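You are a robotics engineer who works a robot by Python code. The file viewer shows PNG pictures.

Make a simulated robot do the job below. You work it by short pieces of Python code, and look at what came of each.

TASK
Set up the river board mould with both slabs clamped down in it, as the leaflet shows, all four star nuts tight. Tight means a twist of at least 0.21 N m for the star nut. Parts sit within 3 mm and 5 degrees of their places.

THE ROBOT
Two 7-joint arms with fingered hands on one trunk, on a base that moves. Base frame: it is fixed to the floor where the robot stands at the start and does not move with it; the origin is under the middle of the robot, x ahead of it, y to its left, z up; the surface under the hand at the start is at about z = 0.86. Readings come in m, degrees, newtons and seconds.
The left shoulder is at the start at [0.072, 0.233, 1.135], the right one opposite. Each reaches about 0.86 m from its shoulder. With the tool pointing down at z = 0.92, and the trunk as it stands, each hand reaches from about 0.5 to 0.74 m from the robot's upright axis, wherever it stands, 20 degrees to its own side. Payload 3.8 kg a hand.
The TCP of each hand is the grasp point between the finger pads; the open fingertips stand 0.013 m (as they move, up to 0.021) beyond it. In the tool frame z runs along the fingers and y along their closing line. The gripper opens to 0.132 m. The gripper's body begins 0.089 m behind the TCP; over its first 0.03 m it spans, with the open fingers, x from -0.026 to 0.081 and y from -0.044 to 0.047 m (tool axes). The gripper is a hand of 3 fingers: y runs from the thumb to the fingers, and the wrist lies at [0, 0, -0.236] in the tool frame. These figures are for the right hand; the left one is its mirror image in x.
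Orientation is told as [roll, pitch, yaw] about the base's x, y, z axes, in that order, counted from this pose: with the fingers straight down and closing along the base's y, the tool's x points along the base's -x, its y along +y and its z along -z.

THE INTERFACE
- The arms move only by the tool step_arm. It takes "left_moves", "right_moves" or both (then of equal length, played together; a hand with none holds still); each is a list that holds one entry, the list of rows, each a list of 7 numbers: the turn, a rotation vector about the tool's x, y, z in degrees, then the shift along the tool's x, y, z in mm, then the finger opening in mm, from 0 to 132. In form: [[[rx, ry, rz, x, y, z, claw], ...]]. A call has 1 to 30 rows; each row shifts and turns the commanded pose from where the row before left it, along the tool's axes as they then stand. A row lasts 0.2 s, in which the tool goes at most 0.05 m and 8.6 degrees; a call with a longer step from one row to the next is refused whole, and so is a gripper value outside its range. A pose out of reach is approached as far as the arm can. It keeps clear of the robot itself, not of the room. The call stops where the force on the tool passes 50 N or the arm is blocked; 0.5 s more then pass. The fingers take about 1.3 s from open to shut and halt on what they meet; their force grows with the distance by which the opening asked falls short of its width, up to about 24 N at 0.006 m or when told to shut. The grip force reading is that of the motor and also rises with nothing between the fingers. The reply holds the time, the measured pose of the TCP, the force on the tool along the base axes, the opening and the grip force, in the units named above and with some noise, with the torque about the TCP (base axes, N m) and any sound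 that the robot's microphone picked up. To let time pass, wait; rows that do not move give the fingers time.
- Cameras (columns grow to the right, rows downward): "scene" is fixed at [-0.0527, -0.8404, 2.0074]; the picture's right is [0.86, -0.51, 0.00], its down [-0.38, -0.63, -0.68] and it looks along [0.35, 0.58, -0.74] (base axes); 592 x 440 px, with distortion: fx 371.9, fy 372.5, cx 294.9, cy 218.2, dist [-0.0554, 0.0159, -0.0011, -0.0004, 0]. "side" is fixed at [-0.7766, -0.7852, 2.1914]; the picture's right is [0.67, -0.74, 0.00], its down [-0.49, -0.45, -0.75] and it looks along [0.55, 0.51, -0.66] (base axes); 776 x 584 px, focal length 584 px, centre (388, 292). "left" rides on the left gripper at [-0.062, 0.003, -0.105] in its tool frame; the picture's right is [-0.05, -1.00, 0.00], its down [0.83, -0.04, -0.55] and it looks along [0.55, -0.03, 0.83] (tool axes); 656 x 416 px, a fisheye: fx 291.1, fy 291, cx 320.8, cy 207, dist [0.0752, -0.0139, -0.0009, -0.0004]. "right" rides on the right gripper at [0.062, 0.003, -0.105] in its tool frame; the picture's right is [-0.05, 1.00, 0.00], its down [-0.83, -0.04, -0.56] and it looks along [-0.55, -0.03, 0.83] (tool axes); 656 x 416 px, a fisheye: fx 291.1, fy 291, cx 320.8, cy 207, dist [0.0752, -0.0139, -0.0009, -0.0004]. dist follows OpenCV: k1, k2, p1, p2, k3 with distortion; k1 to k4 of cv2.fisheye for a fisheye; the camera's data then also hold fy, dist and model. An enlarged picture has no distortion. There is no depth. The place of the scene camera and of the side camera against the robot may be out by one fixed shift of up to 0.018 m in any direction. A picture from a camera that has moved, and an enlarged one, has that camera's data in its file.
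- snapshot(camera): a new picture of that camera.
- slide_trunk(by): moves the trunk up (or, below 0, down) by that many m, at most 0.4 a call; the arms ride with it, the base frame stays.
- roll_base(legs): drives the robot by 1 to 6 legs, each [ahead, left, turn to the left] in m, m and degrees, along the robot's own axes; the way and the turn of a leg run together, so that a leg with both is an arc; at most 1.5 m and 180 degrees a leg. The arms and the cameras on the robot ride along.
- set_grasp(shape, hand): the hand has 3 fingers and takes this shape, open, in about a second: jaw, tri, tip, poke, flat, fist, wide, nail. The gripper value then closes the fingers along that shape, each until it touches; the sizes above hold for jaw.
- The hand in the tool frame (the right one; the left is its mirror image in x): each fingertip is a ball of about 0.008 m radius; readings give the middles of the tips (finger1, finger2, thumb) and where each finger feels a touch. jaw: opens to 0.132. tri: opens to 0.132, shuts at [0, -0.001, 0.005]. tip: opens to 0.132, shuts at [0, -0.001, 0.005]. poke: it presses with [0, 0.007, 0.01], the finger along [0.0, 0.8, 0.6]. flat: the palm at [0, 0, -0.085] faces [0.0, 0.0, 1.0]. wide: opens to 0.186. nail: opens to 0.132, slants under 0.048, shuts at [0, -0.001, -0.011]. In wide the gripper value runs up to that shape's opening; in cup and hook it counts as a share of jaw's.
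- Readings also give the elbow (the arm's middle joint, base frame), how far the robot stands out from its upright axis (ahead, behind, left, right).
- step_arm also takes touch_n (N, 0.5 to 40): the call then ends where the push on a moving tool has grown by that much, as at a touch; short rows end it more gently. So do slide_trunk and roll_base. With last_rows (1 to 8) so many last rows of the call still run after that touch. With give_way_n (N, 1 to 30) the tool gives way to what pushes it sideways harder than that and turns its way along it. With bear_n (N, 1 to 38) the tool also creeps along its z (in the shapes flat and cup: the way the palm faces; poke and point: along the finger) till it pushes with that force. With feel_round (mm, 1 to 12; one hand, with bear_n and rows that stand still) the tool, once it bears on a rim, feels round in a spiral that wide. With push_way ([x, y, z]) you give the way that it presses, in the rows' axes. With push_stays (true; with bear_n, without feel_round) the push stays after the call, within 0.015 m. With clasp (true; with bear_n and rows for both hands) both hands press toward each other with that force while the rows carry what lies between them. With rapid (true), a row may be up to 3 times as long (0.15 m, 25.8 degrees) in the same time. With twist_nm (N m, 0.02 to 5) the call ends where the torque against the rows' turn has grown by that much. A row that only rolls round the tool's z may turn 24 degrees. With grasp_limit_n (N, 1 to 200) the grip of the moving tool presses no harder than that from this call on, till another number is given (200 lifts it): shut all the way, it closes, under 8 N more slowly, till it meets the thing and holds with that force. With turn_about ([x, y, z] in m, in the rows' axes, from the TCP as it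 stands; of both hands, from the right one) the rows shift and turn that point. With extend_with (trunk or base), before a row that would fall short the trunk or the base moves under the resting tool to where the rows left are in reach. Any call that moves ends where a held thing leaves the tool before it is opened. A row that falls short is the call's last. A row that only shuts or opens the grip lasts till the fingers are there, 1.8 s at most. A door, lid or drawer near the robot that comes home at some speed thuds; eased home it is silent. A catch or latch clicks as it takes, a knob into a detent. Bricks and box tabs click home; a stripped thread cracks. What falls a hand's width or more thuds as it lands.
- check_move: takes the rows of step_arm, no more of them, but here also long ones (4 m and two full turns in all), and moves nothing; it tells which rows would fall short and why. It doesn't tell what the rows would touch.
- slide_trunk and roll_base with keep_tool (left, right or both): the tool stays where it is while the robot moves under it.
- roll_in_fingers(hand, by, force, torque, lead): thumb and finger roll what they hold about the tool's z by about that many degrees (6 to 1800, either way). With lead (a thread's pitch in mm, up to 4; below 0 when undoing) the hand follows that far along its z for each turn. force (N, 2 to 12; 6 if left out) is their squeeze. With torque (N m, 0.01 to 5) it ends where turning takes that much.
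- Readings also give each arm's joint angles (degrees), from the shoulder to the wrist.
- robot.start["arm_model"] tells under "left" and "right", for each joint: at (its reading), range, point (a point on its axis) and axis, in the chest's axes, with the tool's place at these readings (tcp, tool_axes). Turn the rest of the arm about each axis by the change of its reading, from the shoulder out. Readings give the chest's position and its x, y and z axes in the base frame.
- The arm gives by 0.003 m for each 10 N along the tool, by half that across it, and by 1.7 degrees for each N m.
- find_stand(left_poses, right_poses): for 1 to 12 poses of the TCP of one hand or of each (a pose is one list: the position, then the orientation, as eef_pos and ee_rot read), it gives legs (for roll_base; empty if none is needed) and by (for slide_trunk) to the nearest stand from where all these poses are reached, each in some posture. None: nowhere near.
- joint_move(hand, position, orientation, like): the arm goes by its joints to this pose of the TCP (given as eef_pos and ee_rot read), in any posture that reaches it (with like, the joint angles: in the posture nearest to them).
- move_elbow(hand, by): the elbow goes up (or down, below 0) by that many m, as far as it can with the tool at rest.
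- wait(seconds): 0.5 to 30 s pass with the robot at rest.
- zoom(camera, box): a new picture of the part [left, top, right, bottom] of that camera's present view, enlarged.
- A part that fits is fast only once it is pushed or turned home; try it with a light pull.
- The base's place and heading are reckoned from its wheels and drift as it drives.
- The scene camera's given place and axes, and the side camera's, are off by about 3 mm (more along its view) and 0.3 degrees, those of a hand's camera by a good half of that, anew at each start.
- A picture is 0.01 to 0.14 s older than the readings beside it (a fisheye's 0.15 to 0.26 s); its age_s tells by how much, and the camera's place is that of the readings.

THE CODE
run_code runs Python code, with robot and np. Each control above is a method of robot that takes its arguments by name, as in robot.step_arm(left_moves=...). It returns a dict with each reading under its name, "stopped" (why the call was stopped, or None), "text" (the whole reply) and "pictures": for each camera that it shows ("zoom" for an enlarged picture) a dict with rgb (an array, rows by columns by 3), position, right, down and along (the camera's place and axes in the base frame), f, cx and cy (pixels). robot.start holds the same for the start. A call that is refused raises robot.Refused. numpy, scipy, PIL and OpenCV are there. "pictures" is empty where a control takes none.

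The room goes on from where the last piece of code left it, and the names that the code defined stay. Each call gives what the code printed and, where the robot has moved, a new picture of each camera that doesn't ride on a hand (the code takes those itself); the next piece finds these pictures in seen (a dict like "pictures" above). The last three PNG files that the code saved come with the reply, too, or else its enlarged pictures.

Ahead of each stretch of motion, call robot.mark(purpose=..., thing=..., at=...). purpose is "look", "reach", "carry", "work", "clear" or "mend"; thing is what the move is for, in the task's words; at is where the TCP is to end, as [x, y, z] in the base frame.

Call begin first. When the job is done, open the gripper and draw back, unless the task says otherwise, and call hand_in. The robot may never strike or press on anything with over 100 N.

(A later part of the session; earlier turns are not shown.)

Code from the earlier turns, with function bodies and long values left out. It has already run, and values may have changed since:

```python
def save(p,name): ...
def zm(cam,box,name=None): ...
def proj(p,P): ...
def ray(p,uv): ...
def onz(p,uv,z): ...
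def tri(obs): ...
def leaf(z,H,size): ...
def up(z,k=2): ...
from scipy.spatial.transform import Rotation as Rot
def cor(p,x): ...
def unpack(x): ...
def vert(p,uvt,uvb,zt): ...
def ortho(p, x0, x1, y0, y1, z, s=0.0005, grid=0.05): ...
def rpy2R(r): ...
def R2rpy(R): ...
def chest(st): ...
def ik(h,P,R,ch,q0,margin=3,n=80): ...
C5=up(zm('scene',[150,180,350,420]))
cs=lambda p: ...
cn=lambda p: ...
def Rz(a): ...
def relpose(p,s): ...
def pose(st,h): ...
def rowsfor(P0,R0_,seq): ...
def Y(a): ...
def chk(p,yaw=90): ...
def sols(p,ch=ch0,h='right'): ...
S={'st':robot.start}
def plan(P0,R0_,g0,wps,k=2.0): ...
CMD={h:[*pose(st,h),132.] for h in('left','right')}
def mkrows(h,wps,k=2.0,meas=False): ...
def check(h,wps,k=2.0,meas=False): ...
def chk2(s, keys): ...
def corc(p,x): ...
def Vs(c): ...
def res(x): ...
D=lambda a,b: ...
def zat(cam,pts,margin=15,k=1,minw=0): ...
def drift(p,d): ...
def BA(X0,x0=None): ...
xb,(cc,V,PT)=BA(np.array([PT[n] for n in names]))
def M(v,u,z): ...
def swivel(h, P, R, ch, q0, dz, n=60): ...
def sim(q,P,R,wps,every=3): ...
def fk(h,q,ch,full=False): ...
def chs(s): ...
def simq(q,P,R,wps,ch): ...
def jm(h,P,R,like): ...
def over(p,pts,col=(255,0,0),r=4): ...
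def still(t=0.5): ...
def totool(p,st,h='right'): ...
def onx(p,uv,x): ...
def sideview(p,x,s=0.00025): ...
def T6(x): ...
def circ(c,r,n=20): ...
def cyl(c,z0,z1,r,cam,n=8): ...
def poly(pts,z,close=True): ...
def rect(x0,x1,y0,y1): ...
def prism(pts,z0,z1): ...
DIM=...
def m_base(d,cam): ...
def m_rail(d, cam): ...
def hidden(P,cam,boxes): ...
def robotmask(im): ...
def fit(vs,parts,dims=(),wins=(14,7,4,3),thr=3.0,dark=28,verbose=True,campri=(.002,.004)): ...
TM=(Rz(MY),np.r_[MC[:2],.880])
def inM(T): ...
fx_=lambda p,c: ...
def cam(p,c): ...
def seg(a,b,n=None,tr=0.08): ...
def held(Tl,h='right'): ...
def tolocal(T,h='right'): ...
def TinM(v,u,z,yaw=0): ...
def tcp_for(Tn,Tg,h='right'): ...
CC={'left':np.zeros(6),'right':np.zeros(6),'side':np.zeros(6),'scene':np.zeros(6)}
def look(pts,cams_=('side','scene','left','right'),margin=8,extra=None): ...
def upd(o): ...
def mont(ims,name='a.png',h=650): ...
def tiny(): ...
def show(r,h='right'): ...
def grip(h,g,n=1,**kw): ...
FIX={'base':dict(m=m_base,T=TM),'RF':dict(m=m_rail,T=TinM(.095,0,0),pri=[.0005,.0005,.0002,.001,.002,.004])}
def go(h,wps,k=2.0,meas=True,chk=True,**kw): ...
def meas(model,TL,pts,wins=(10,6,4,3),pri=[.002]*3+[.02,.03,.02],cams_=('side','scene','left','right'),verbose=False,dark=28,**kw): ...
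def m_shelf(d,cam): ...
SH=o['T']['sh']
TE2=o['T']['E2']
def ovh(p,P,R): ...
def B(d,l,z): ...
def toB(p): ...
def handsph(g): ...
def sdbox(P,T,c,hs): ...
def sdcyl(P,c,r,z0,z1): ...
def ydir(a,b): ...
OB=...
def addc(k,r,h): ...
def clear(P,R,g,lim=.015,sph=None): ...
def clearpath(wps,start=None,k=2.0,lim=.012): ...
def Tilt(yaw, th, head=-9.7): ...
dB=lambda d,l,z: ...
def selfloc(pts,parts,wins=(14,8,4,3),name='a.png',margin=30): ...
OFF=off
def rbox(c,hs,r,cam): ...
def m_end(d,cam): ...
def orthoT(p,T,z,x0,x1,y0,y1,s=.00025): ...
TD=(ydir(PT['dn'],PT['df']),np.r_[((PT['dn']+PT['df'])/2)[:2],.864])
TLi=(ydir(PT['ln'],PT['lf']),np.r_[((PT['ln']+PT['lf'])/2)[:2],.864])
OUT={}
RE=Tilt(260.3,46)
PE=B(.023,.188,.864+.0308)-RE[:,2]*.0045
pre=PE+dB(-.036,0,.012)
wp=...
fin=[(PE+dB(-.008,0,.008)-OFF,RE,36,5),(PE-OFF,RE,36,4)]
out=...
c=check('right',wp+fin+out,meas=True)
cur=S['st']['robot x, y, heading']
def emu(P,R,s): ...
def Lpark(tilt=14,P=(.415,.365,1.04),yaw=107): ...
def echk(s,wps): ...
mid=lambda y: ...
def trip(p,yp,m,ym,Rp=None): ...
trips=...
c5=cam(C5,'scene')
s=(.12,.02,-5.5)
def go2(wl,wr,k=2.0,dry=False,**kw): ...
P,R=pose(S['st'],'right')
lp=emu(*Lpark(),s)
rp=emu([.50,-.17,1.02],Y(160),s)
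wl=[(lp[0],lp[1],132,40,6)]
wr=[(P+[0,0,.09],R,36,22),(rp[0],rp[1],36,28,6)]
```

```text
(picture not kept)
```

```python
rp=emu([.50,-.17,1.02],Y(185),s);wr=[(P+[0,0,.09],R,36,22),(rp[0],rp[1],36,28,7)]
robot.mark(purpose='clear',thing='first end plate',at=list(rp[0]))
r=grip('right',32)
r=go2(wl,wr)
if r and not r['stopped']:
    cur=r['robot x, y, heading'];dh=s[2]-cur[2]
    dv=Rz(-(cur[2]+dh/2))@[s[0]-cur[0],s[1]-cur[1],0]/np.sinc(dh/360)
    robot.mark(purpose='reach',thing='second end plate',at=[.5,-.17,1.02])
    r=robot.roll_base(legs=[[float(dv[0]),float(dv[1]),float(dh)]]);show(r);show(r,'left');print(r['robot x, y, heading'])
    r=still();
    for h in('left','right'): CMD[h][:2]=pose(S['st'],h)
    pl=robot.snapshot(camera='left')['pictures']['left'];pr=robot.snapshot(camera='right')['pictures']['right']
    save(np.hstack([over(cam(pl,'left'),list(PT.values())),over(cam(pr,'right'),list(PT.values()))]),'a.png')
```

```text
t=85.6 | pos [0.4946, 0.2031, 0.9158] rot [7.3, 0.4, 170.8] F [0.2, 0.6, 0.4] M [0.01, -0.02, 0.02] w 0.0309 gf 0.0 q [112, 38, -80, 74, -81, 94, 12] elbz 1.1605
t=88.9 | pos [0.0119, 0.4072, 1.0404] rot [-0.1, 14.0, 145.5] F [0.4, 0.2, 0.9] M [-0.02, 0.01, 0.01] w 0.1316 gf 0.1 q [133, 137, -86, 136, -56, 95, 54] elbz 1.171
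t=88.9 | pos [0.4155, 0.0432, 1.0186] rot [0.2, 0.2, -136.3] F [-0.8, -0.7, -1.0] M [-0.02, 0.0, -0.01] w 0.0349 gf 0.0 q [114, 70, -64, 122, -69, 96, -21] elbz 1.2142
t=91.2 | pos [0.4999, -0.1681, 1.0184] rot [0.2, 0.3, -175.0] F [0.1, -0.4, 0.1] M [0.01, 0.04, 0.01] w 0.0349 gf 0.1 q [114, 70, -64, 122, -69, 96, -21] elbz 1.2104
t=91.2 | pos [0.4129, 0.3674, 1.04] rot [-0.2, 14.0, 106.9] F [-0.6, -0.5, 0.3] M [-0.02, -0.01, 0.01] w 0.1316 gf 0.1 q [133, 137, -86, 136, -56, 95, 54] elbz 1.1691
[0.1219, 0.0216, -5.6]
at 92 s; pictures: scene, side, a.png
```

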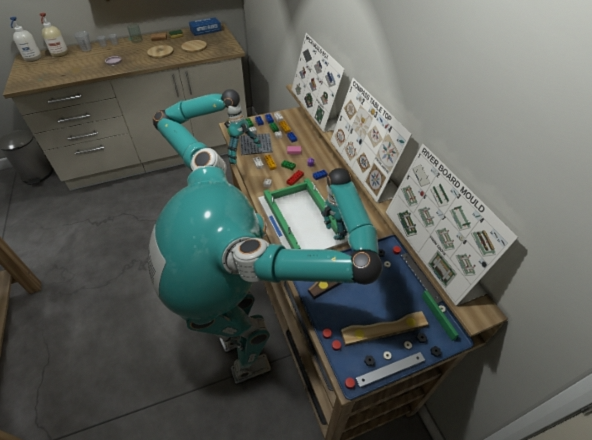

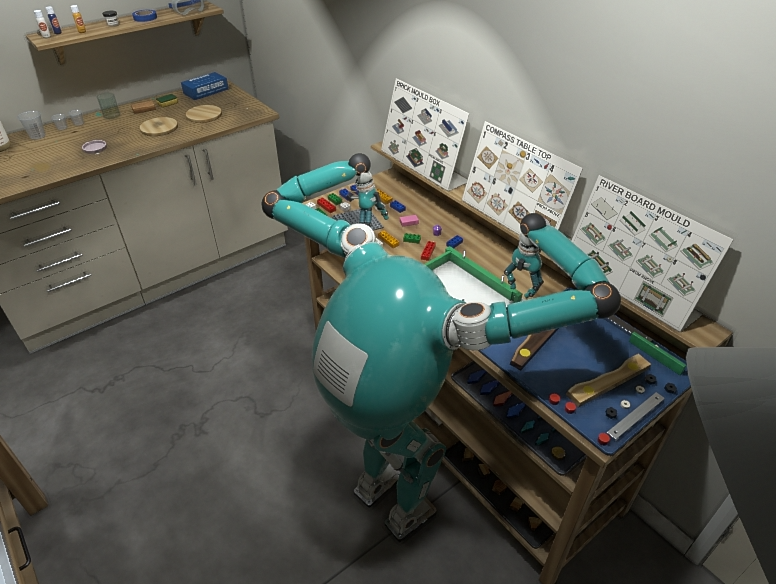

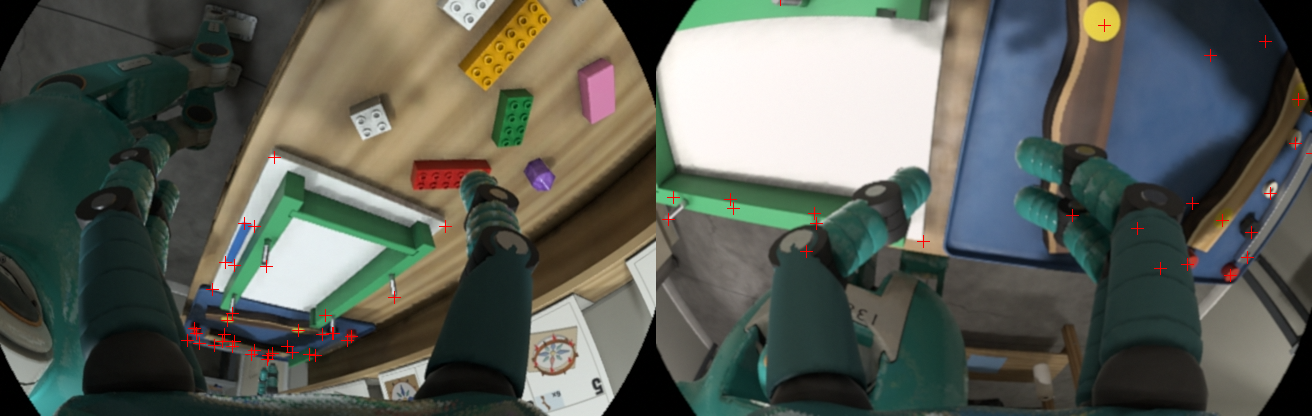

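```python
DIM.update(sl=.1433,sh_=.022,dr=.0155)
def mk_slab(nm):
    yy,e=OUT[nm]
    def m(d,cam):
        L,h=d['sl'],d['sh_'];f=[seg((.021,-L,z),(.021,L,z)) for z in(0,h)]
        for s_,i in((-1,0),(1,-1)):
            f+=[seg((.021,s_*L,z),(e[i],s_*L,z)) for z in(0,h)]+[seg((.021,s_*L,0),(.021,s_*L,h),4)]
        tg=np.c_[np.gradient(e,yy),np.ones(len(e)),0*e];tg/=np.linalg.norm(tg,axis=1)[:,None]
        f+=[(np.c_[e,yy,0*e+z],tg) for z in(0,h)]+[circ((0,s_*.09,h+.0003),d['dr']) for s_ in(-1,1)]
        b=[(((.021+x+.001)/2,y,h/2),((.021-x-.001)/2,.0053,h/2)) for x,y in zip(e,yy)]
        return f,b
    return m
m_dark,m_light=mk_slab('dark'),mk_slab('light')
CC['left']=np.zeros(6);CC['right']=np.zeros(6)
ptsM=[M(a,b,z) for a in(-.13,.13) for b in(-.185,.185) for z in(.88,.95)]
vs=look(ptsM,('left','side','scene'))+[('right',cam(zat('right',[M(-.13,0,.88),M(.1,0,.9),TD[1]+[.1,-.03,0],TD[1]-[.14,0,0]],10,1.5),'right'))]
o=fit(vs,{**FIX,'dark':dict(m=m_dark,T=TD,dark=10)},wins=(25,14,8,4,3),campri=(.004,.004));upd(o)
for h in('left','right'):
    P,R=pose(S['st'],h);x=o['cam'][h];pc=[p for g,p in vs if g==h][0]['position'];print(h,((x[:3]+np.cross(x[3:],P-pc))*1000).round(1))
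print([ (k,inM(o['T'][k])) for k in('RF','RN','EL')]);mont([o['ov'][0],o['ov'][3]],h=700)
```

```text
v0 base n=185 in=168 med=0.14; v0 RF n=207 in=202 med=0.42; v0 RN n=125 in=115 med=0.29; v0 EL n=61 in=61 med=0.18; v0 dark n=132 in=103 med=0.29; v1 base n=29 in=18 med=0.44; v1 RF n=189 in=182 med=0.27; v1 RN n=30 in=15 med=1.47; v1 EL n=39 in=38 med=0.30; v1 dark n=3 in=3 med=0.17; v2 base n=147 in=140 med=0.19; v2 RF n=140 in=130 med=0.25; v2 RN n=131 in=124 med=0.32; v2 EL n=60 in=55 med=0.26; v2 dark n=6 in=2 med=1.82; v3 base n=54 in=50 med=0.15; v3 RF n=118 in=98 med=0.48; v3 RN n=72 in=60 med=0.19; v3 dark n=75 in=73 med=0.27;
 cam left [ 4.3 -3.9 -0.5] [ 0.06  0.02 -0.34]
 cam right [-1.9 -1.9 -0.7] [-0.11  0.08 -0.37]
 cam scene [1.1 2.2 1.6] [-0.11  0.05 -0.  ]
 cam side [-1.6  4.2  2.8] [-0.15 -0.   -0.05]
 part RF sd mm [0.07 0.08 0.1 ] deg [0.03 0.08 0.02]
 part RN sd mm [0.09 0.12 0.11] deg [0.03 0.1  0.03]
 part EL sd mm [0.11 0.24 0.12] deg [0.07 0.17 0.08]
left [ 3.8 -4.  -0.6]
right [-2.1 -1.8 -0.6]
[('RF', (array([95.29,  0.54,  1.14]), array([ 0.  , -0.49,  0.15]))), ('RN', (array([-94.63,   0.43,   1.12]), array([   0.  ,    0.32, -179.9 ]))), ('EL', (array([ -0.31, 150.28,   1.94]), array([  0.08,  -0.15, -89.81])))]
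at 92 s; pictures: a.png
```

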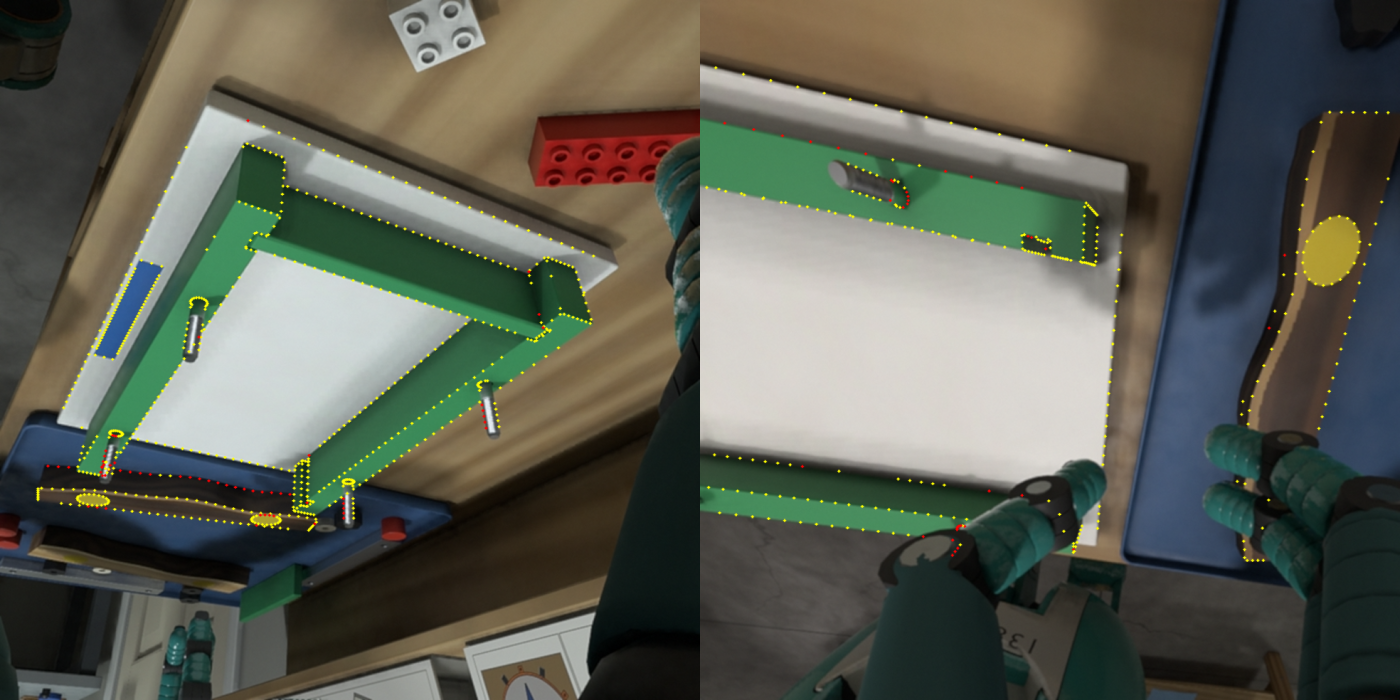

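```python
for k in('RF','RN','EL'): FIX[k]['T']=o['T'][k]
REG=dict(c=np.array([.5,-.168,1.0]),off=np.array([-.0021,-.0018,-.0006]),a=-.37)
def true(P): return Rz(REG['a'])@(np.array(P)-REG['c'])+REG['c']+REG['off']
def rep(P): return Rz(-REG['a'])@(np.array(P)-REG['c']-REG['off'])+REG['c']
def W2R(wps): return [(rep(w[0]),Rz(-REG['a'])@w[1])+tuple(w[2:]) for w in wps]
def tpose():
    P,R=pose(S['st'],'right');return true(P),Rz(REG['a'])@R
def rcam(p):
    q=cam(p,'right');q['position']=true(q['position'])
    for k in('right','down','along'):q[k]=Rz(REG['a'])@q[k]
    return q
def gw(wps,**kw): return go('right',W2R(wps),**kw)
def cw(wps): return check('right',W2R(wps),meas=True)
OFF=np.zeros(3)
def cp(wps,g=None,**kw):
    P,R=tpose();return clearpath(wps,start=(P,R,CMD['right'][2] if g is None else g),**kw)
def held(Tl):
    P,R=tpose();return (R@Tl[0],P+R@Tl[1])
def tolocal(T):
    P,R=tpose();return (R.T@T[0],R.T@(T[1]-P))
def tcp_for(Tn,Tg):
    P,R=tpose();Rd=Tg[0]@Tn[0].T;return Rd@(P-Tn[1])+Tg[1],Rd@R
def look(pts,cams_=('side','scene','left','right'),margin=8):
    out=[]
    for c in cams_:
        z=zat(c,pts,margin,{'side':1.5,'scene':2,'left':1.5,'right':1.5}[c])
        out.append((c,rcam(z) if c=='right' else cor(cam(z,c),CC[c])))
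    return out
def upd(o):
    for c in o['cam']:
        if c=='left': CC[c]=CC[c]+o['cam'][c]
        if c=='right':
            x=o['cam'][c];P,R=tpose();pc=P+R@[.06,.004,-.104];REG['off']=REG['off']+x[:3]+np.cross(x[3:],P-pc)
for c in('side','scene'): CC[c]=CC[c]*0
def selfloc(pts,parts,wins=(14,8,4,3),name='a.png',margin=30,campri=(.003,.002)):
    z=rcam(zat('right',pts,margin,1.5));o=fit([('right',z)],parts,wins=wins,campri=campri,thr=2);upd(o)
    print('off',(REG['off']*1000).round(1));save(o['ov'][0],name);return o
RE=Tilt(260.3,46);PE=B(.023,.188,.864+.0308)-RE[:,2]*.0045
pre=PE+dB(-.038,0,.012)
wp=[(B(-.13,.27,.975),Tilt(240,32),36,32,8),(B(-.065,.198,.93),RE,36,25,6),(pre+[0,0,.002],RE,36,14)]
print(cp(wp))
r=gw(wp);r=still()
o=selfloc([B(.024,.25,.9),B(.024,.03,.9),B(0,.15,1.0),B(-.06,.1,.864)],{'E2':dict(m=m_end,T=(TE2[0],TE2[1]+[0,0,.0005]),dark=8),'sh':dict(m=m_shelf,T=SH,dark=5),'light':dict(m=m_light,T=TLi,dark=8)})
```

```text
{'light': (10.5, 17)}
t=95.6 | pos [0.639, -0.5076, 0.9141] rot [45.7, -0.3, -99.4] F [0.4, -0.5, 0.8] M [0.01, 0.01, 0.0] w 0.0349 gf 0.1 q [77, 107, -74, 111, -122, 30, -123] elbz 1.195
   err mm [ 0.4 -0.5  1.6] deg [-0.25  0.34 -0.07]
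 v0 E2 n=70 in=53 med=0.55; v0 sh n=2 in=2 med=0.04; v0 light n=17 in=13 med=0.79;
 cam right [ 1.1 -1.8 -0.4] [0.07 0.04 0.07]
off [-0.9 -3.5 -1.1]
at 96 s; pictures: scene, side, a.png
```

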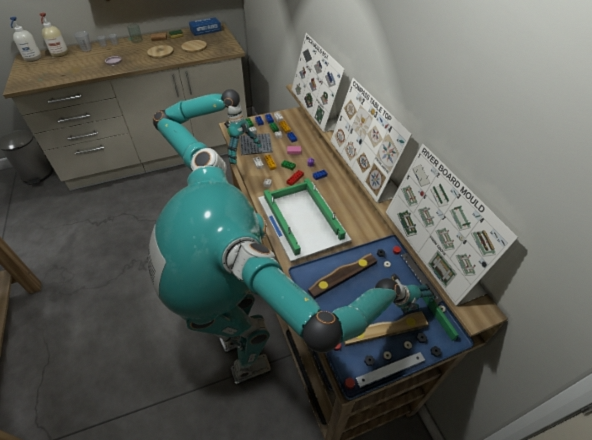

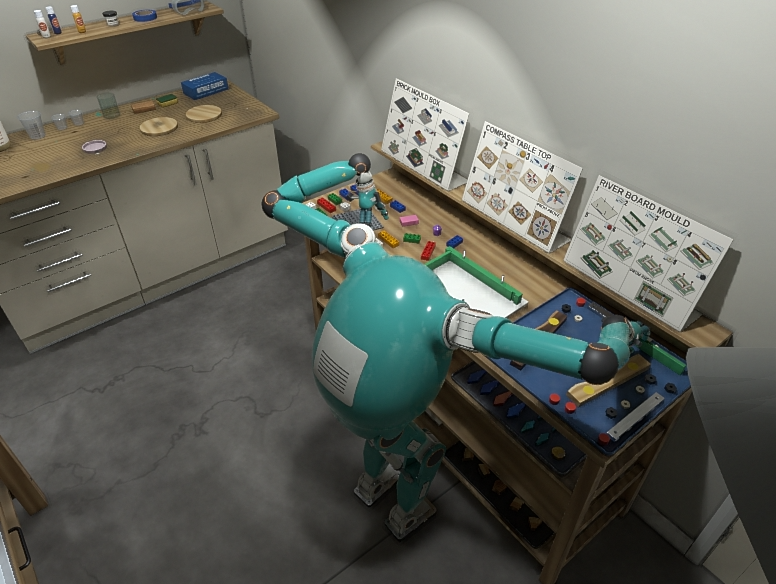

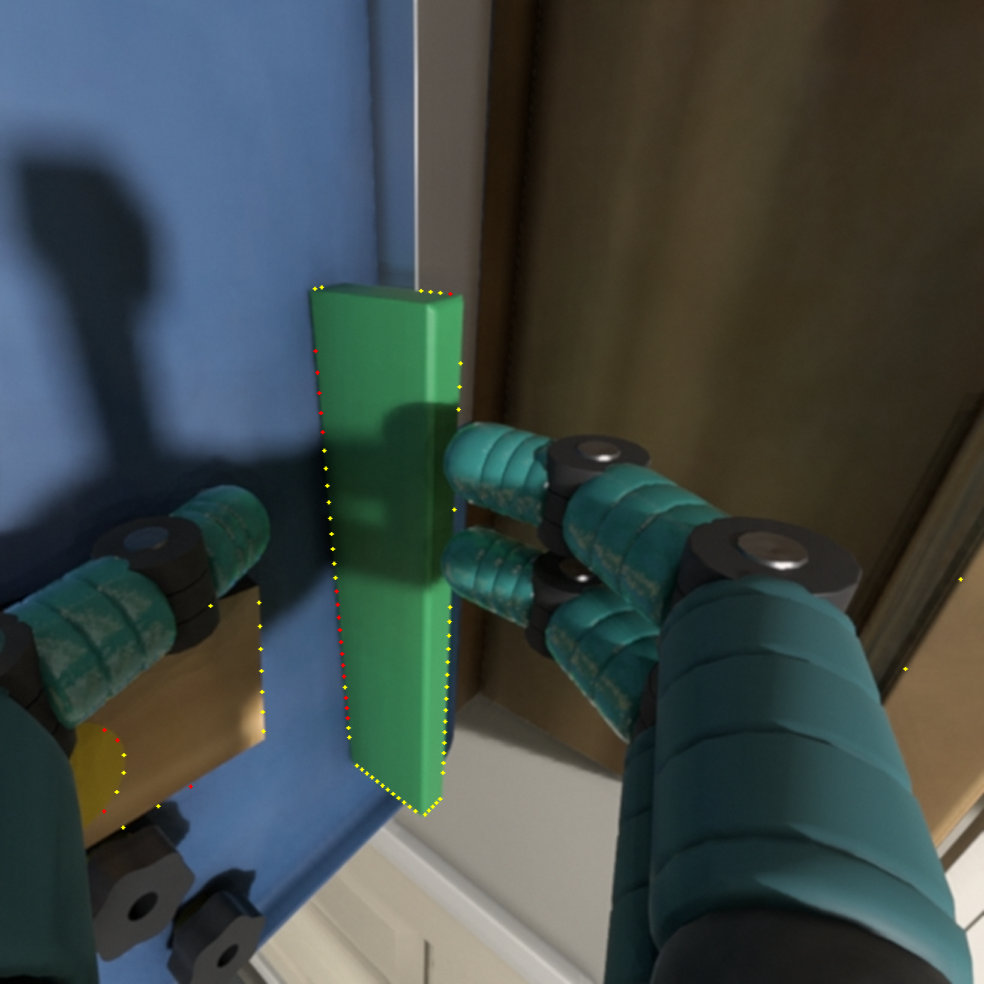

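```python
fin=[(PE+dB(-.028,0,.009),RE,36,5),(PE+dB(-.008,0,.007),RE,36,5),(PE+dB(0.0005,0,0),RE,36,4)]
print(cp(fin,k=1))
r=gw(fin,k=1,touch_n=4)
P,R=tpose();print(toB(P),toB(PE),clear(P,R,36))
if not r['stopped']:
    r=gw([(P+dB(-.002,0,0),R,24,1.2),(P+dB(-.006,0,0),R,8,1.5)],k=1,grasp_limit_n=8)
    r=grip('right',0);r=still();print(r['right_fingertips'],r['right_mean force'])
z=zat('right',[B(.024,.05,.9),B(.024,.24,.9),B(-.04,.19,.864)],40,1.2);save(z,'a.png')
```

```text
{'shelf': (6.6, 6), 'light': (8.2, 2), 'floor': (2.1, 9), 'E2': (5.7, 9)}
t=98.6 | pos [0.6755, -0.5102, 0.8974] rot [46.0, 0.0, -99.3] F [-0.1, -0.1, -0.5] M [-0.01, 0.01, 0.03] w 0.0349 gf 0.2 q [79, 100, -77, 103, -121, 29, -125] elbz 1.1741
   err mm [ 0.1  1.5 -1.7] deg [-0.    0.    0.03]
[0.0201 0.1895 0.8963] [0.0198 0.188  0.8979] {'shelf': 11.2, 'floor': 0.4, 'light': 10.1, 'E2': 5.6}
t=100.5 | pos [0.6692, -0.5109, 0.8983] rot [46.0, 0.0, -99.3] F [-0.3, 0.4, 0.5] M [0.03, 0.02, -0.02] w 0.0126 gf 7.9 q [78, 101, -77, 104, -122, 29, -124] elbz 1.1805
   > right_touch: [[0.0119, 0.0069, 0.0039], [-0.0109, 0.006, 0.0032], [0.0, -0.0062, 0.0052]]
   err mm [-0.4 -1.7  0.9] deg [ 0.  0. -0.]
t=101.1 | pos [0.6693, -0.5109, 0.8984] rot [46.0, 0.1, -99.3] F [0.7, 0.4, -0.8] M [0.01, -0.03, -0.03] w 0.0117 gf 8.4 q [78, 101, -77, 104, -122, 29, -124] elbz 1.1805
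   > right_touch: [[0.0123, 0.007, 0.0035], [-0.0106, 0.0057, 0.0029], [0.0008, -0.0066, 0.0049]]
[[0.0121, 0.0119, 0.005], [-0.0115, 0.0122, 0.0038], [0.0003, -0.0138, 0.0033]] [-0.4, 0.1, -0.09]
at 102 s; pictures: scene, side, a.png
```

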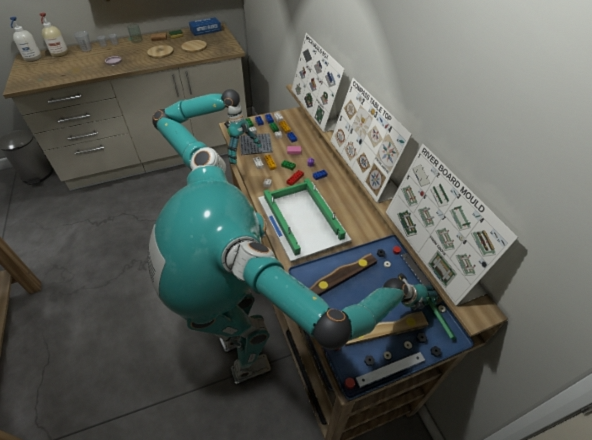

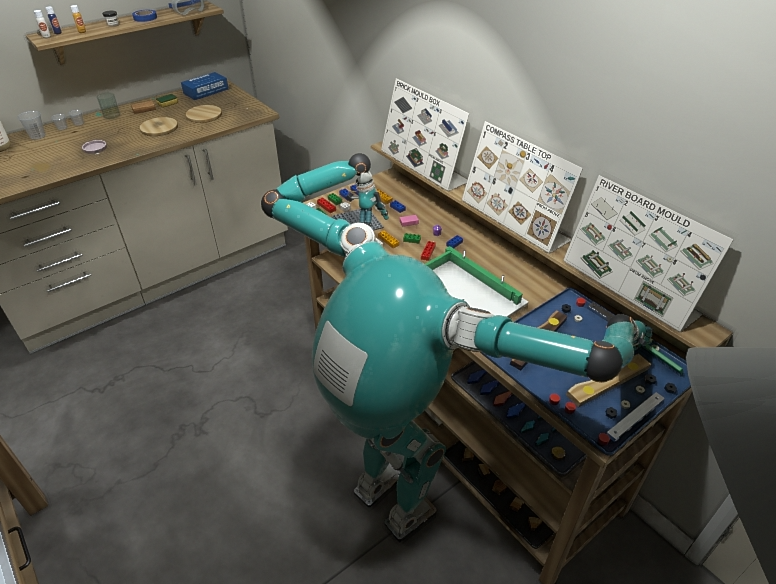

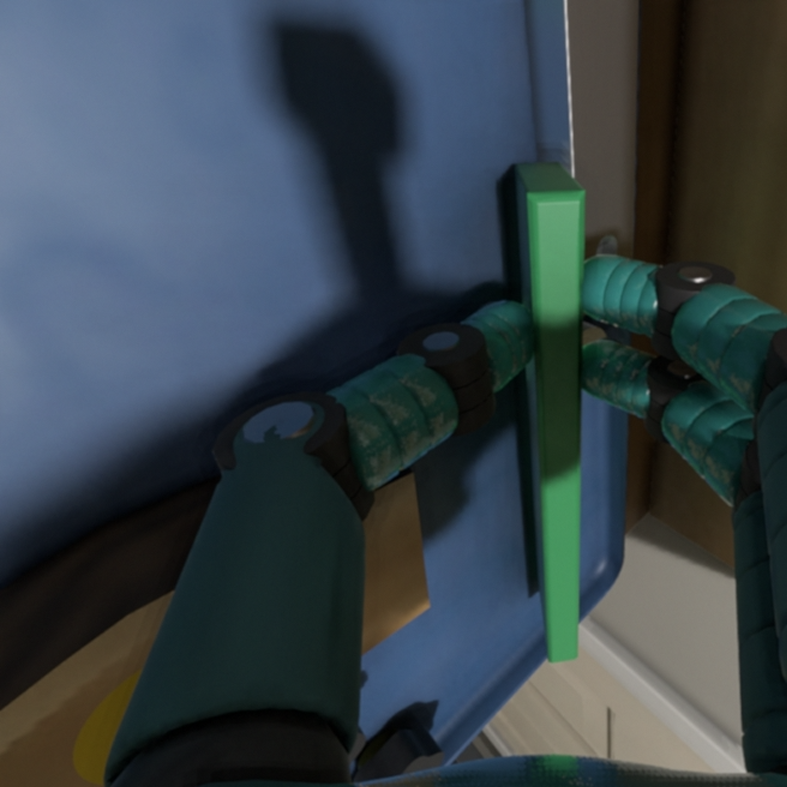

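```python
P,R=tpose()
TL=(Rot.from_euler('xyz',[180,-7,90],degrees=True).as_matrix(),np.array([-.056,-.004,.033]))
z=rcam(zat('right',[B(.024,.05,.9),B(.024,.24,.9),B(-.04,.19,.864)],40,1.5))
o=fit([('right',z)],{'X':dict(m=m_end,T=held(TL),pri=[.003,.002,.003,.02,.1,.05],dark=8)},wins=(25,14,8,4,3),campri=(.0001,.0001),thr=2)
TL=tolocal(o['T']['X']);print(TL[1],Rot.from_matrix(TL[0]).as_euler('xyz',degrees=True))
Pg,Rg=tcp_for(held(TL),TinM(.0003,-.1495,.056,-90));print(Pg,R2rpy(Rg))
wp=[(P+dB(-.016,0,.018),R,0,8),(P+dB(-.055,0.003,.033),R,0,14),(P+dB(-.12,.06,.07),Tilt(245,26),0,28,6),([.56,-.24,.985],Tilt(200,3),0,32,6),(Pg+[0,-.03,.012],Rg,0,28,6),(Pg,Rg,0,14,4)]
del OB['E2']
print(cp([(w[0],w[1],12)+w[3:] for w in wp],12))
robot.mark(purpose='carry',thing='second end plate into the right grooves',at=list(rep(Pg+[0,0,-.054])))
r=gw(wp,grasp_limit_n=200);r=still();print(r['right_fingertips'],r['right_mean force'])
ptsR=[M(-.13,-.185,.88),M(.13,-.185,.88),M(-.1,-.15,.98),M(.1,-.15,.98),M(-.13,.1,.88),M(.13,.1,.88)]
o=meas(m_end,TL,ptsR,wins=(25,14,8,4,3),pri=[.004]*3+[.03,.1,.05],verbose=True,dark=15);mont(o['ov'],h=560)
```

```text
v0 X n=52 in=42 med=0.50;
 cam right [-0. -0. -0.] [-0.  0. -0.]
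 part X sd mm [0.32 0.43 1.19] deg [0.81 0.59 0.14]
[-0.0502 -0.0031  0.0339] [178.7296  -3.843   92.2171]
[ 0.5349 -0.1066  0.971 ] [  3.8891   1.1209 174.4546]
{'floor': (10.5, 0), 'light': (9.0, 0), 'shelf': (9.3, 4)}
t=107.7 | pos [0.5333, -0.1023, 0.9729] rot [3.6, 1.4, 175.0] F [0.0, -0.8, -0.8] M [-0.04, -0.04, 0.03] w 0.0099 gf 23.6 q [115, 55, -72, 114, -78, 94, -5] elbz 1.1965
   > right_touch: [[0.0115, 0.0075, 0.0041], [-0.0107, 0.0061, 0.0039], [0.0004, -0.0056, 0.0039]]
   err mm [-2.1  0.6  0.8] deg [ 0.26 -0.3   0.18]
[[0.0114, 0.0129, 0.0056], [-0.0117, 0.0115, 0.0045], [0.0002, -0.011, 0.003]] [0.33, 0.02, -0.77]
 v0 base n=19 in=13 med=0.31; v0 RF n=120 in=112 med=0.19; v0 RN n=22 in=17 med=0.93; v0 EL n=41 in=36 med=0.39; v0 X n=40 in=35 med=0.38; v1 base n=128 in=122 med=0.19; v1 RF n=84 in=81 med=0.21; v1 RN n=107 in=98 med=0.31; v1 EL n=47 in=47 med=0.20; v1 X n=56 in=52 med=0.24; v2 base n=173 in=171 med=0.13; v2 RF n=184 in=173 med=0.38; v2 RN n=124 in=114 med=0.35; v2 EL n=61 in=60 med=0.11; v2 X n=81 in=67 med=0.44; v3 base n=80 in=76 med=0.40; v3 RF n=151 in=137 med=0.45; v3 RN n=149 in=134 med=0.31; v3 EL n=56 in=55 med=0.19; v3 X n=72 in=67 med=0.43;
 cam left [-0.1 -0.6  0.9] [ 0.15 -0.    0.02]
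 cam right [-1.   0.   1.1] [-0.12 -0.11 -0.09]
 cam scene [-0.3  1.4 -0.8] [-0.03 -0.02 -0.03]
 cam side [ 0.   1.6 -0. ] [-0.02  0.   -0.04]
 part RF sd mm [0.07 0.1  0.11] deg [0.03 0.08 0.03]
 part RN sd mm [0.08 0.11 0.1 ] deg [0.03 0.1  0.03]
 part EL sd mm [0.1  0.25 0.11] deg [0.06 0.15 0.06]
 part X sd mm [0.14 0.1  0.12] deg [0.09 0.22 0.07]
part in mould (array([  -5.57, -147.14,   52.83]), array([  1.92,   4.36, -88.74]))
at 108 s; pictures: scene, side, t.png, a.png
```

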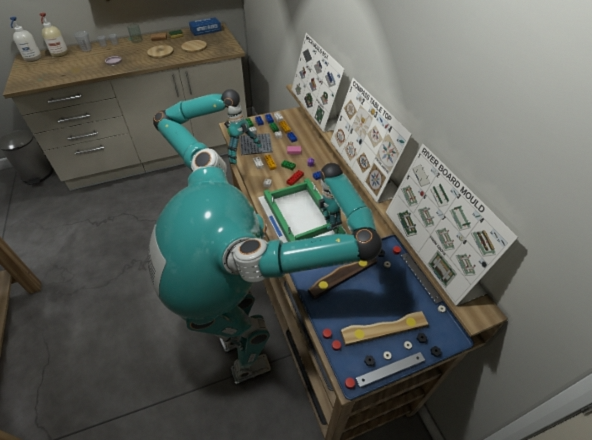

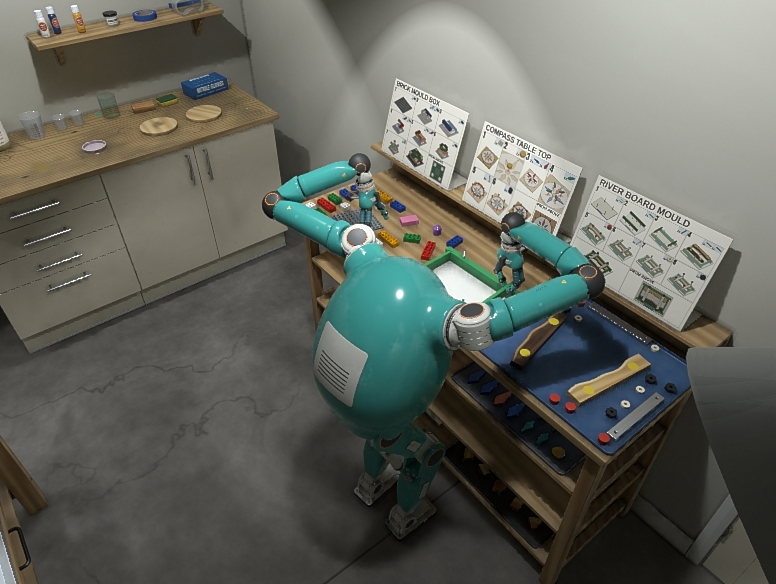

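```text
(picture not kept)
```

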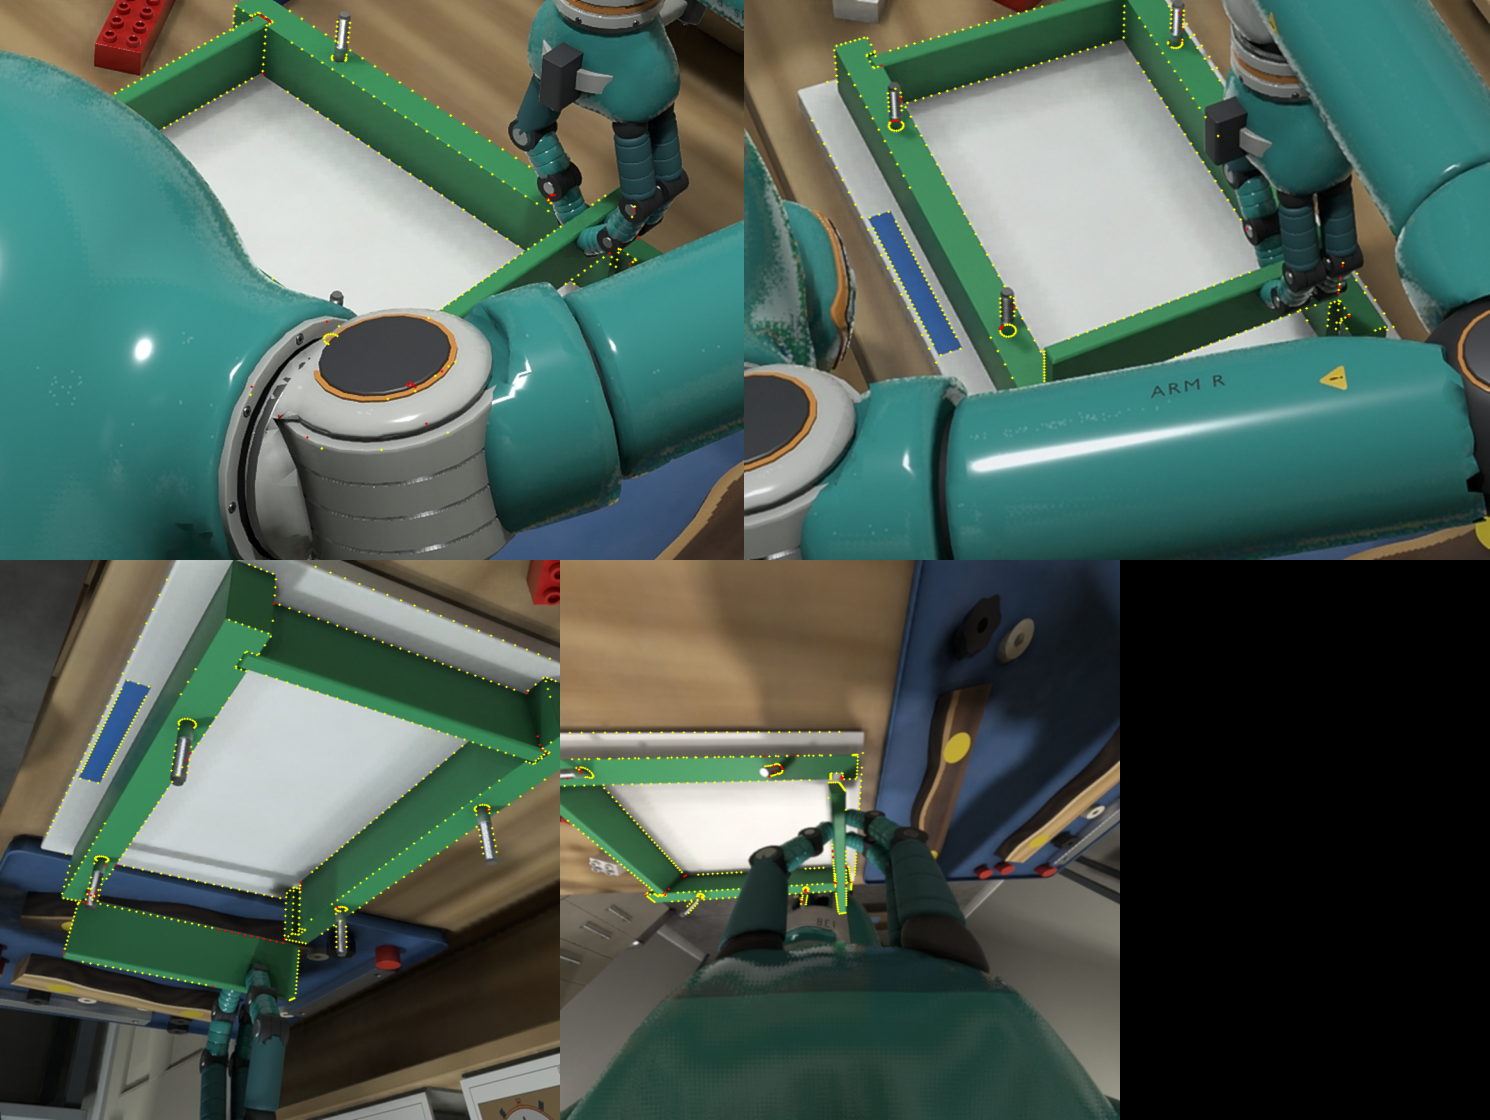

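```python
def look(pts,cams_=('side','scene','left','right'),margin=8):
    out=[]
    for c in cams_:
        pp=np.array(pts)
        if c=='right':
            P,R=tpose();d=pp-(P+R@[.06,.004,-.104]);cs_=d@(R@[-.55,-.03,.83])/np.linalg.norm(d,axis=1)
            pp=np.vstack([pp[cs_>np.cos(np.radians(55))],[P+R@[.04,0,0],P+R@[-.05,0,0],P+R@[0,.04,0],P+R@[0,-.04,0]]])
        z=zat(c,pp,margin,{'side':1.5,'scene':2,'left':1.5,'right':1.5}[c])
        out.append((c,rcam(z) if c=='right' else cor(cam(z,c),CC[c])))
    return out
TL=tolocal(o['T']['X']);print(TL[1])
Pg,Rg=tcp_for(o['T']['X'],TinM(.0006,-.1495,.046,-90))
r=gw([(Pg,Rg,0,4,2)],k=1);r=still()
o=meas(m_end,TL,ptsR,dark=15);save(o['ov'][3],'a.png')
```

```text
[-0.0536 -0.0055  0.0374]
t=109.4 | pos [0.5404, -0.1043, 0.9642] rot [8.1, -0.6, 173.9] F [-0.6, 0.1, -0.6] M [0.0, -0.03, -0.01] w 0.0099 gf 24.0 q [116, 51, -74, 109, -77, 97, -5] elbz 1.1953
   > right_touch: [[0.0118, 0.0072, 0.0043], [-0.0112, 0.0054, 0.0034], [0.0003, -0.0068, 0.0043]]
   err mm [-0.6 -0.6  1. ] deg [-0.2  -0.19  0.08]
part in mould (array([   0.75, -149.57,   46.73]), array([  0.13,  -0.75, -90.25]))
at 110 s; pictures: scene, side, t.png, a.png
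```

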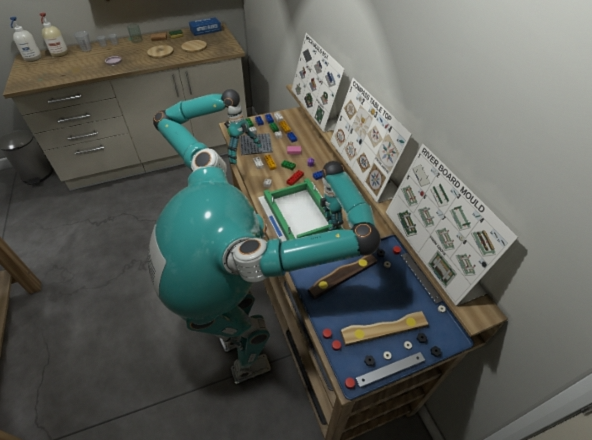

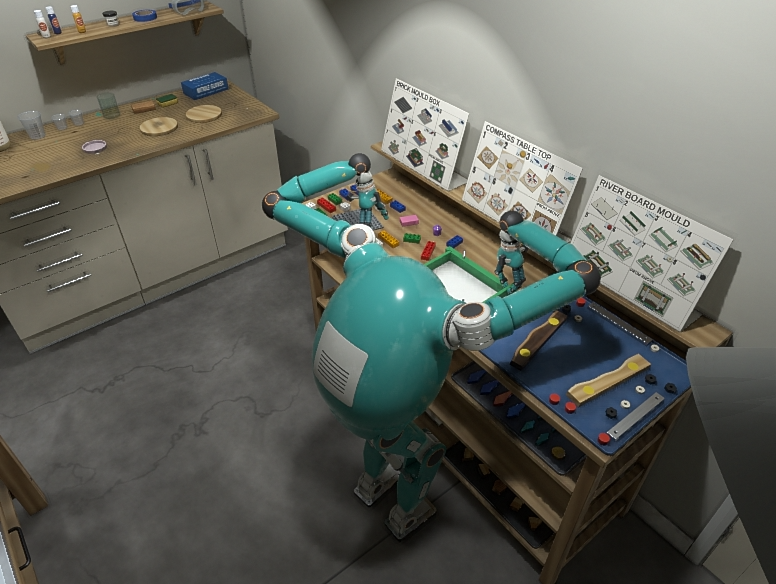

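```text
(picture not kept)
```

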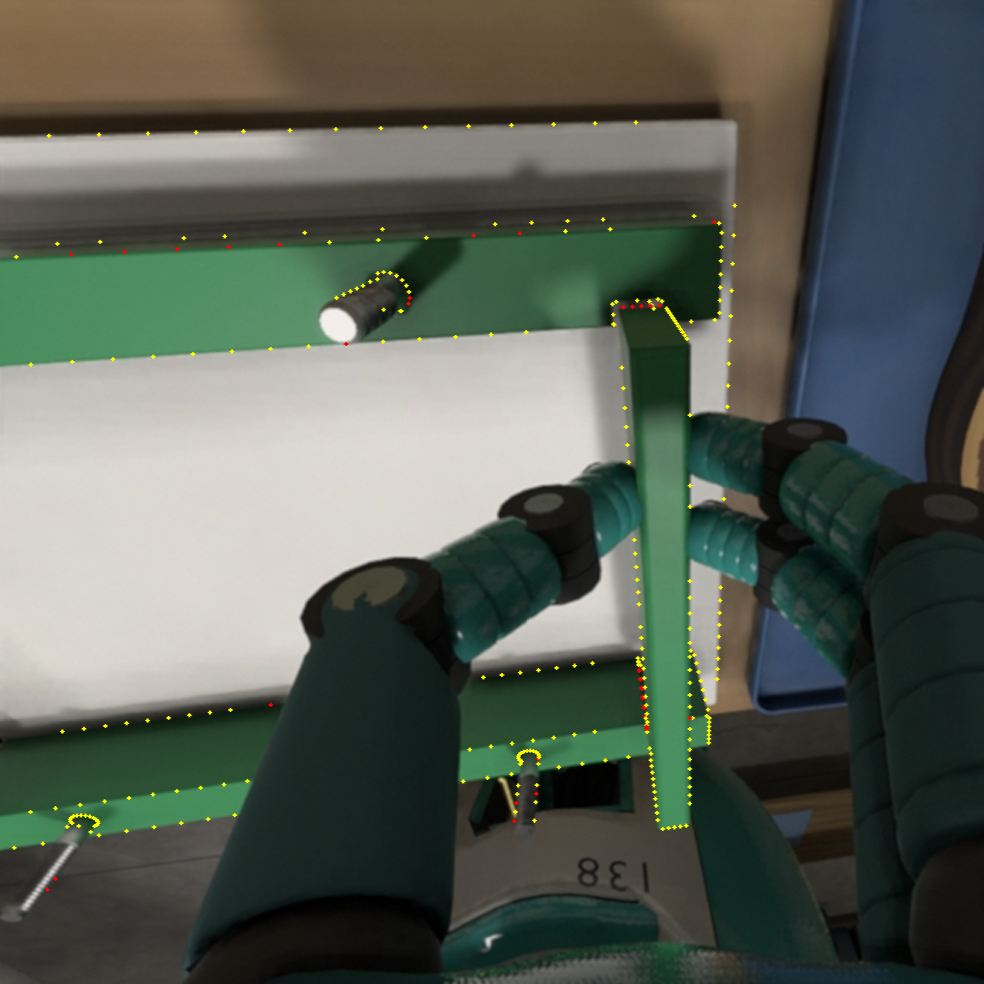

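```python
P1,R1_=tcp_for(o['T']['X'],TinM(.0006,-.1495,.037,-90));P2,_=tcp_for(o['T']['X'],TinM(.0006,-.1495,0,-90))
P0_,_=tcp_for(o['T']['X'],TinM(.0006,-.1495,.044,-90))
r=gw([(P0_,R1_,0,2,.5),(P1,R1_,0,2,1),(P2,R1_,0,5)],k=1,touch_n=2.5);r=still();print(r['right_mean force'],r['right_moment'])
o=meas(m_end,TL,ptsR,dark=15);save(o['ov'][3],'a.png')
```

```text
t=113.4 | pos [0.5416, -0.1031, 0.9185] rot [7.3, -0.8, 173.7] F [-0.2, -0.4, 0.6] M [-0.03, -0.03, -0.01] w 0.0099 gf 24.2 q [111, 51, -76, 111, -82, 93, -5] elbz 1.1656
   > right_touch: [[0.0122, 0.0065, 0.0041], [-0.0112, 0.0058, 0.0029], [-0.0005, -0.0057, 0.004]]
   > stopped in row 14 (right hand): the force on the tool changed by as much as was asked; the commanded pose now lies on the row's line, as far along as the tool got
[-0.16, -0.81, 0.78] [-0.04, -0.02, -0.01]
part in mould (array([   0.67, -148.8 ,    1.99]), array([ -0.23,   1.21, -90.21]))
at 114 s; pictures: scene, side, t.png, a.png
```

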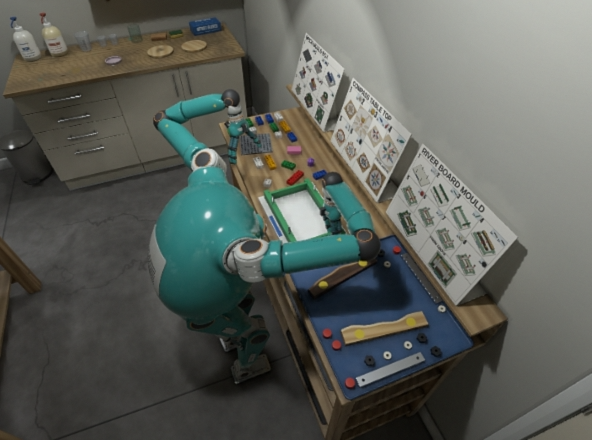

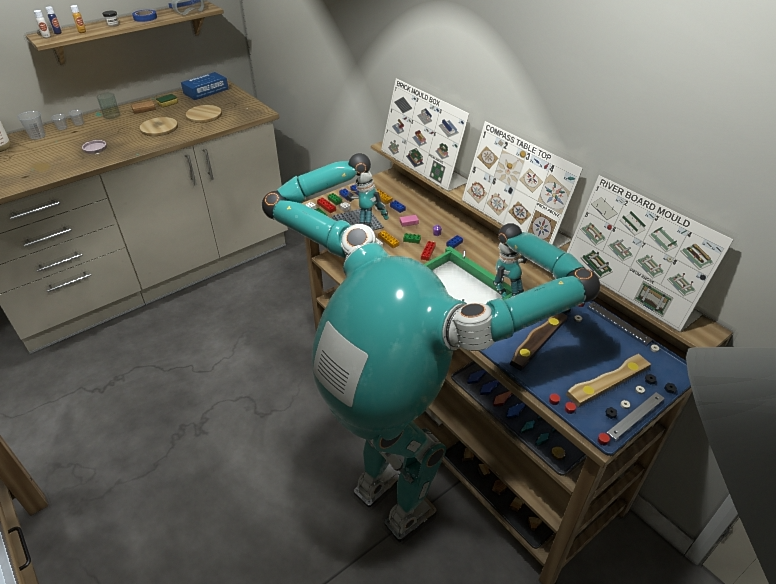

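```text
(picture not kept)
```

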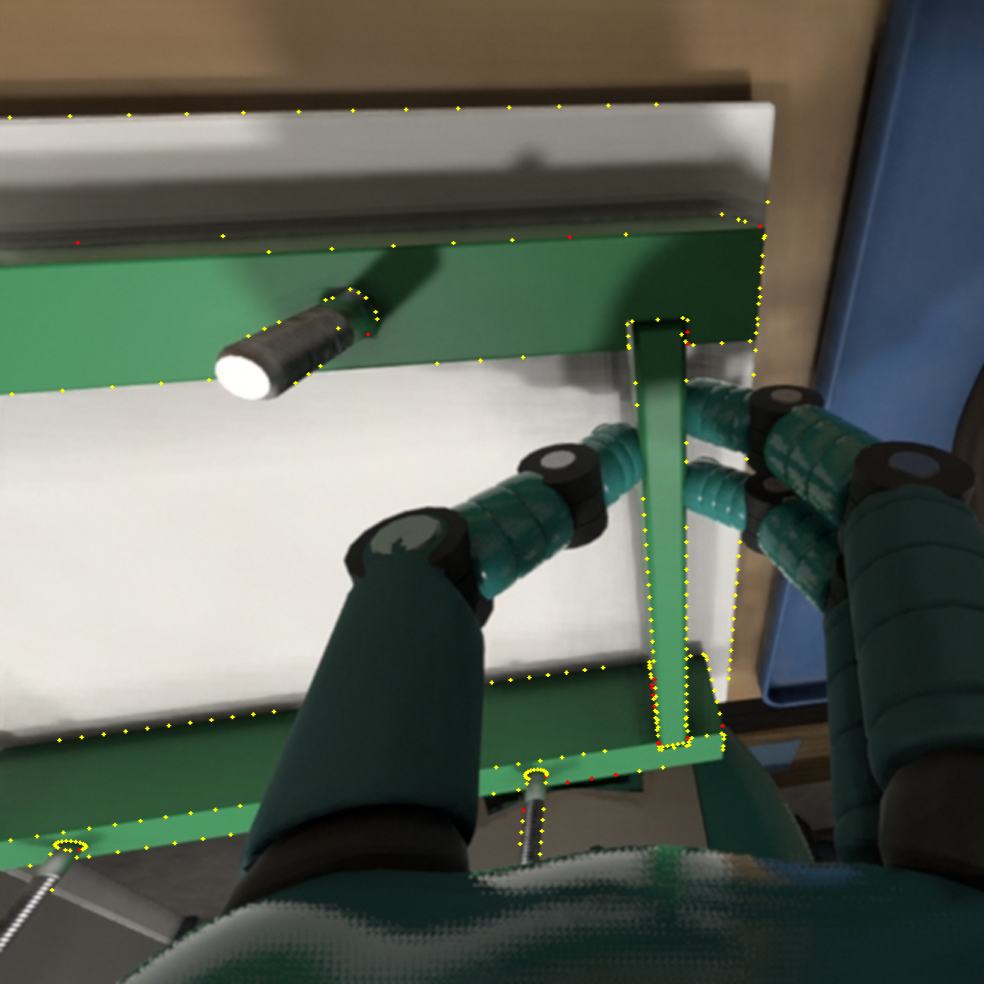

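```python
FIX['ER']=dict(m=m_end,T=o['T']['X'],pri=[.0005,.0005,.0005,.002,.01,.004],dark=15)
OB['ER']=lambda P:sdbox(P,TM,[0,-.1495,.02],[.089,.006,.02])
def corners(T,hx=.04,hy=.15,h=.022): return np.array([[a,b,c] for a in(-hx,hx) for b in(-hy,hy) for c in(0,h)])@T[0].T+T[1]
vs=look(corners(TLi),('side','scene'),4)+look(corners(TD),('side','scene'),4)
pz=[.002,.002,.0002,.001,.001,.01]
o=fit(vs,{'L':dict(m=m_light,T=TLi,pri=pz,dark=8),'D':dict(m=m_dark,T=TD,pri=pz,dark=8)},dims=('sl','sh_','dr'),wins=(6,4,3),campri=(.0003,.0003))
print(o['T']['L'][1]-TLi[1],o['T']['D'][1]-TD[1]);DIM.update(o['d']);TLi=o['T']['L'];TD=o['T']['D']
yawof=lambda T:Rot.from_matrix(T[0]).as_euler('xyz',degrees=True)[2]
gL=TLi[1]+TLi[0]@[-.0005,-.010,.018];RL=Y(yawof(TLi)+270)
P,R=tpose()
wp=[(P+[0,0,.06],R,34,22),([.52,-.30,.99],Y(168),56,36),(gL+[0,0,.06],RL,58,36),(gL+[0,0,.026],RL,58,16)]
print(yawof(TLi),cp(wp+[(gL,RL,58)],30))
robot.mark(purpose='clear',thing='second end plate',at=list(rep(P+[0,0,.06])))
r=grip('right',28)
robot.mark(purpose='reach',thing='light slab',at=list(rep(gL)))
r=gw(wp);r=still()
o=selfloc(corners(TLi,.06,.10),{'light':dict(m=m_light,T=TLi,dark=8)},margin=10,campri=(.003,.001))
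```

```text
v0 L n=147 in=146 med=0.22; v1 L n=147 in=144 med=0.26; v2 D n=118 in=115 med=0.18; v3 D n=119 in=117 med=0.22;
 cam scene [ 0.  -0.  -0.1] [0.   0.01 0.  ]
 cam side [-0.   0.1 -0. ] [-0.01 -0.01  0.  ]
 part L sd mm [0.39 0.4  0.17] deg [0.03 0.05 0.02]
 part D sd mm [0.4  0.43 0.17] deg [0.03 0.05 0.02]
{'sl': 143.3, 'sh_': 22.19, 'dr': 15.51}
[-0.0004 -0.0003  0.    ] [-0.0003 -0.0003  0.    ]
-107.67372505676849 {'rails': (10.0, 0), 'ER': (8.1, 0), 'light': (1.0, 18), 'floor': (3.0, 19)}
t=115.4 | pos [0.5406, -0.1049, 0.9192] rot [7.3, -0.9, 173.7] F [0.1, 0.6, -0.6] M [0.02, 0.0, 0.01] w 0.0293 gf 0.1 q [111, 51, -76, 111, -82, 93, -4] elbz 1.1656
t=119.6 | pos [0.4771, -0.5073, 0.9062] rot [-0.2, 0.2, 163.1] F [-0.1, -0.7, 0.6] M [-0.03, 0.0, 0.0] w 0.0564 gf 0.1 q [84, 111, -73, 106, -75, 75, -63] elbz 1.211
   err mm [ 2.7  0.5 -0.6] deg [ 0.13 -0.25  0.4 ]
 v0 light n=65 in=64 med=0.44;
 cam right [-2.  -0.1 -1.9] [ 0.    0.02 -0.06]
off [-4.5 -3.8 -0.7]
at 120 s; pictures: scene, side, a.png
```

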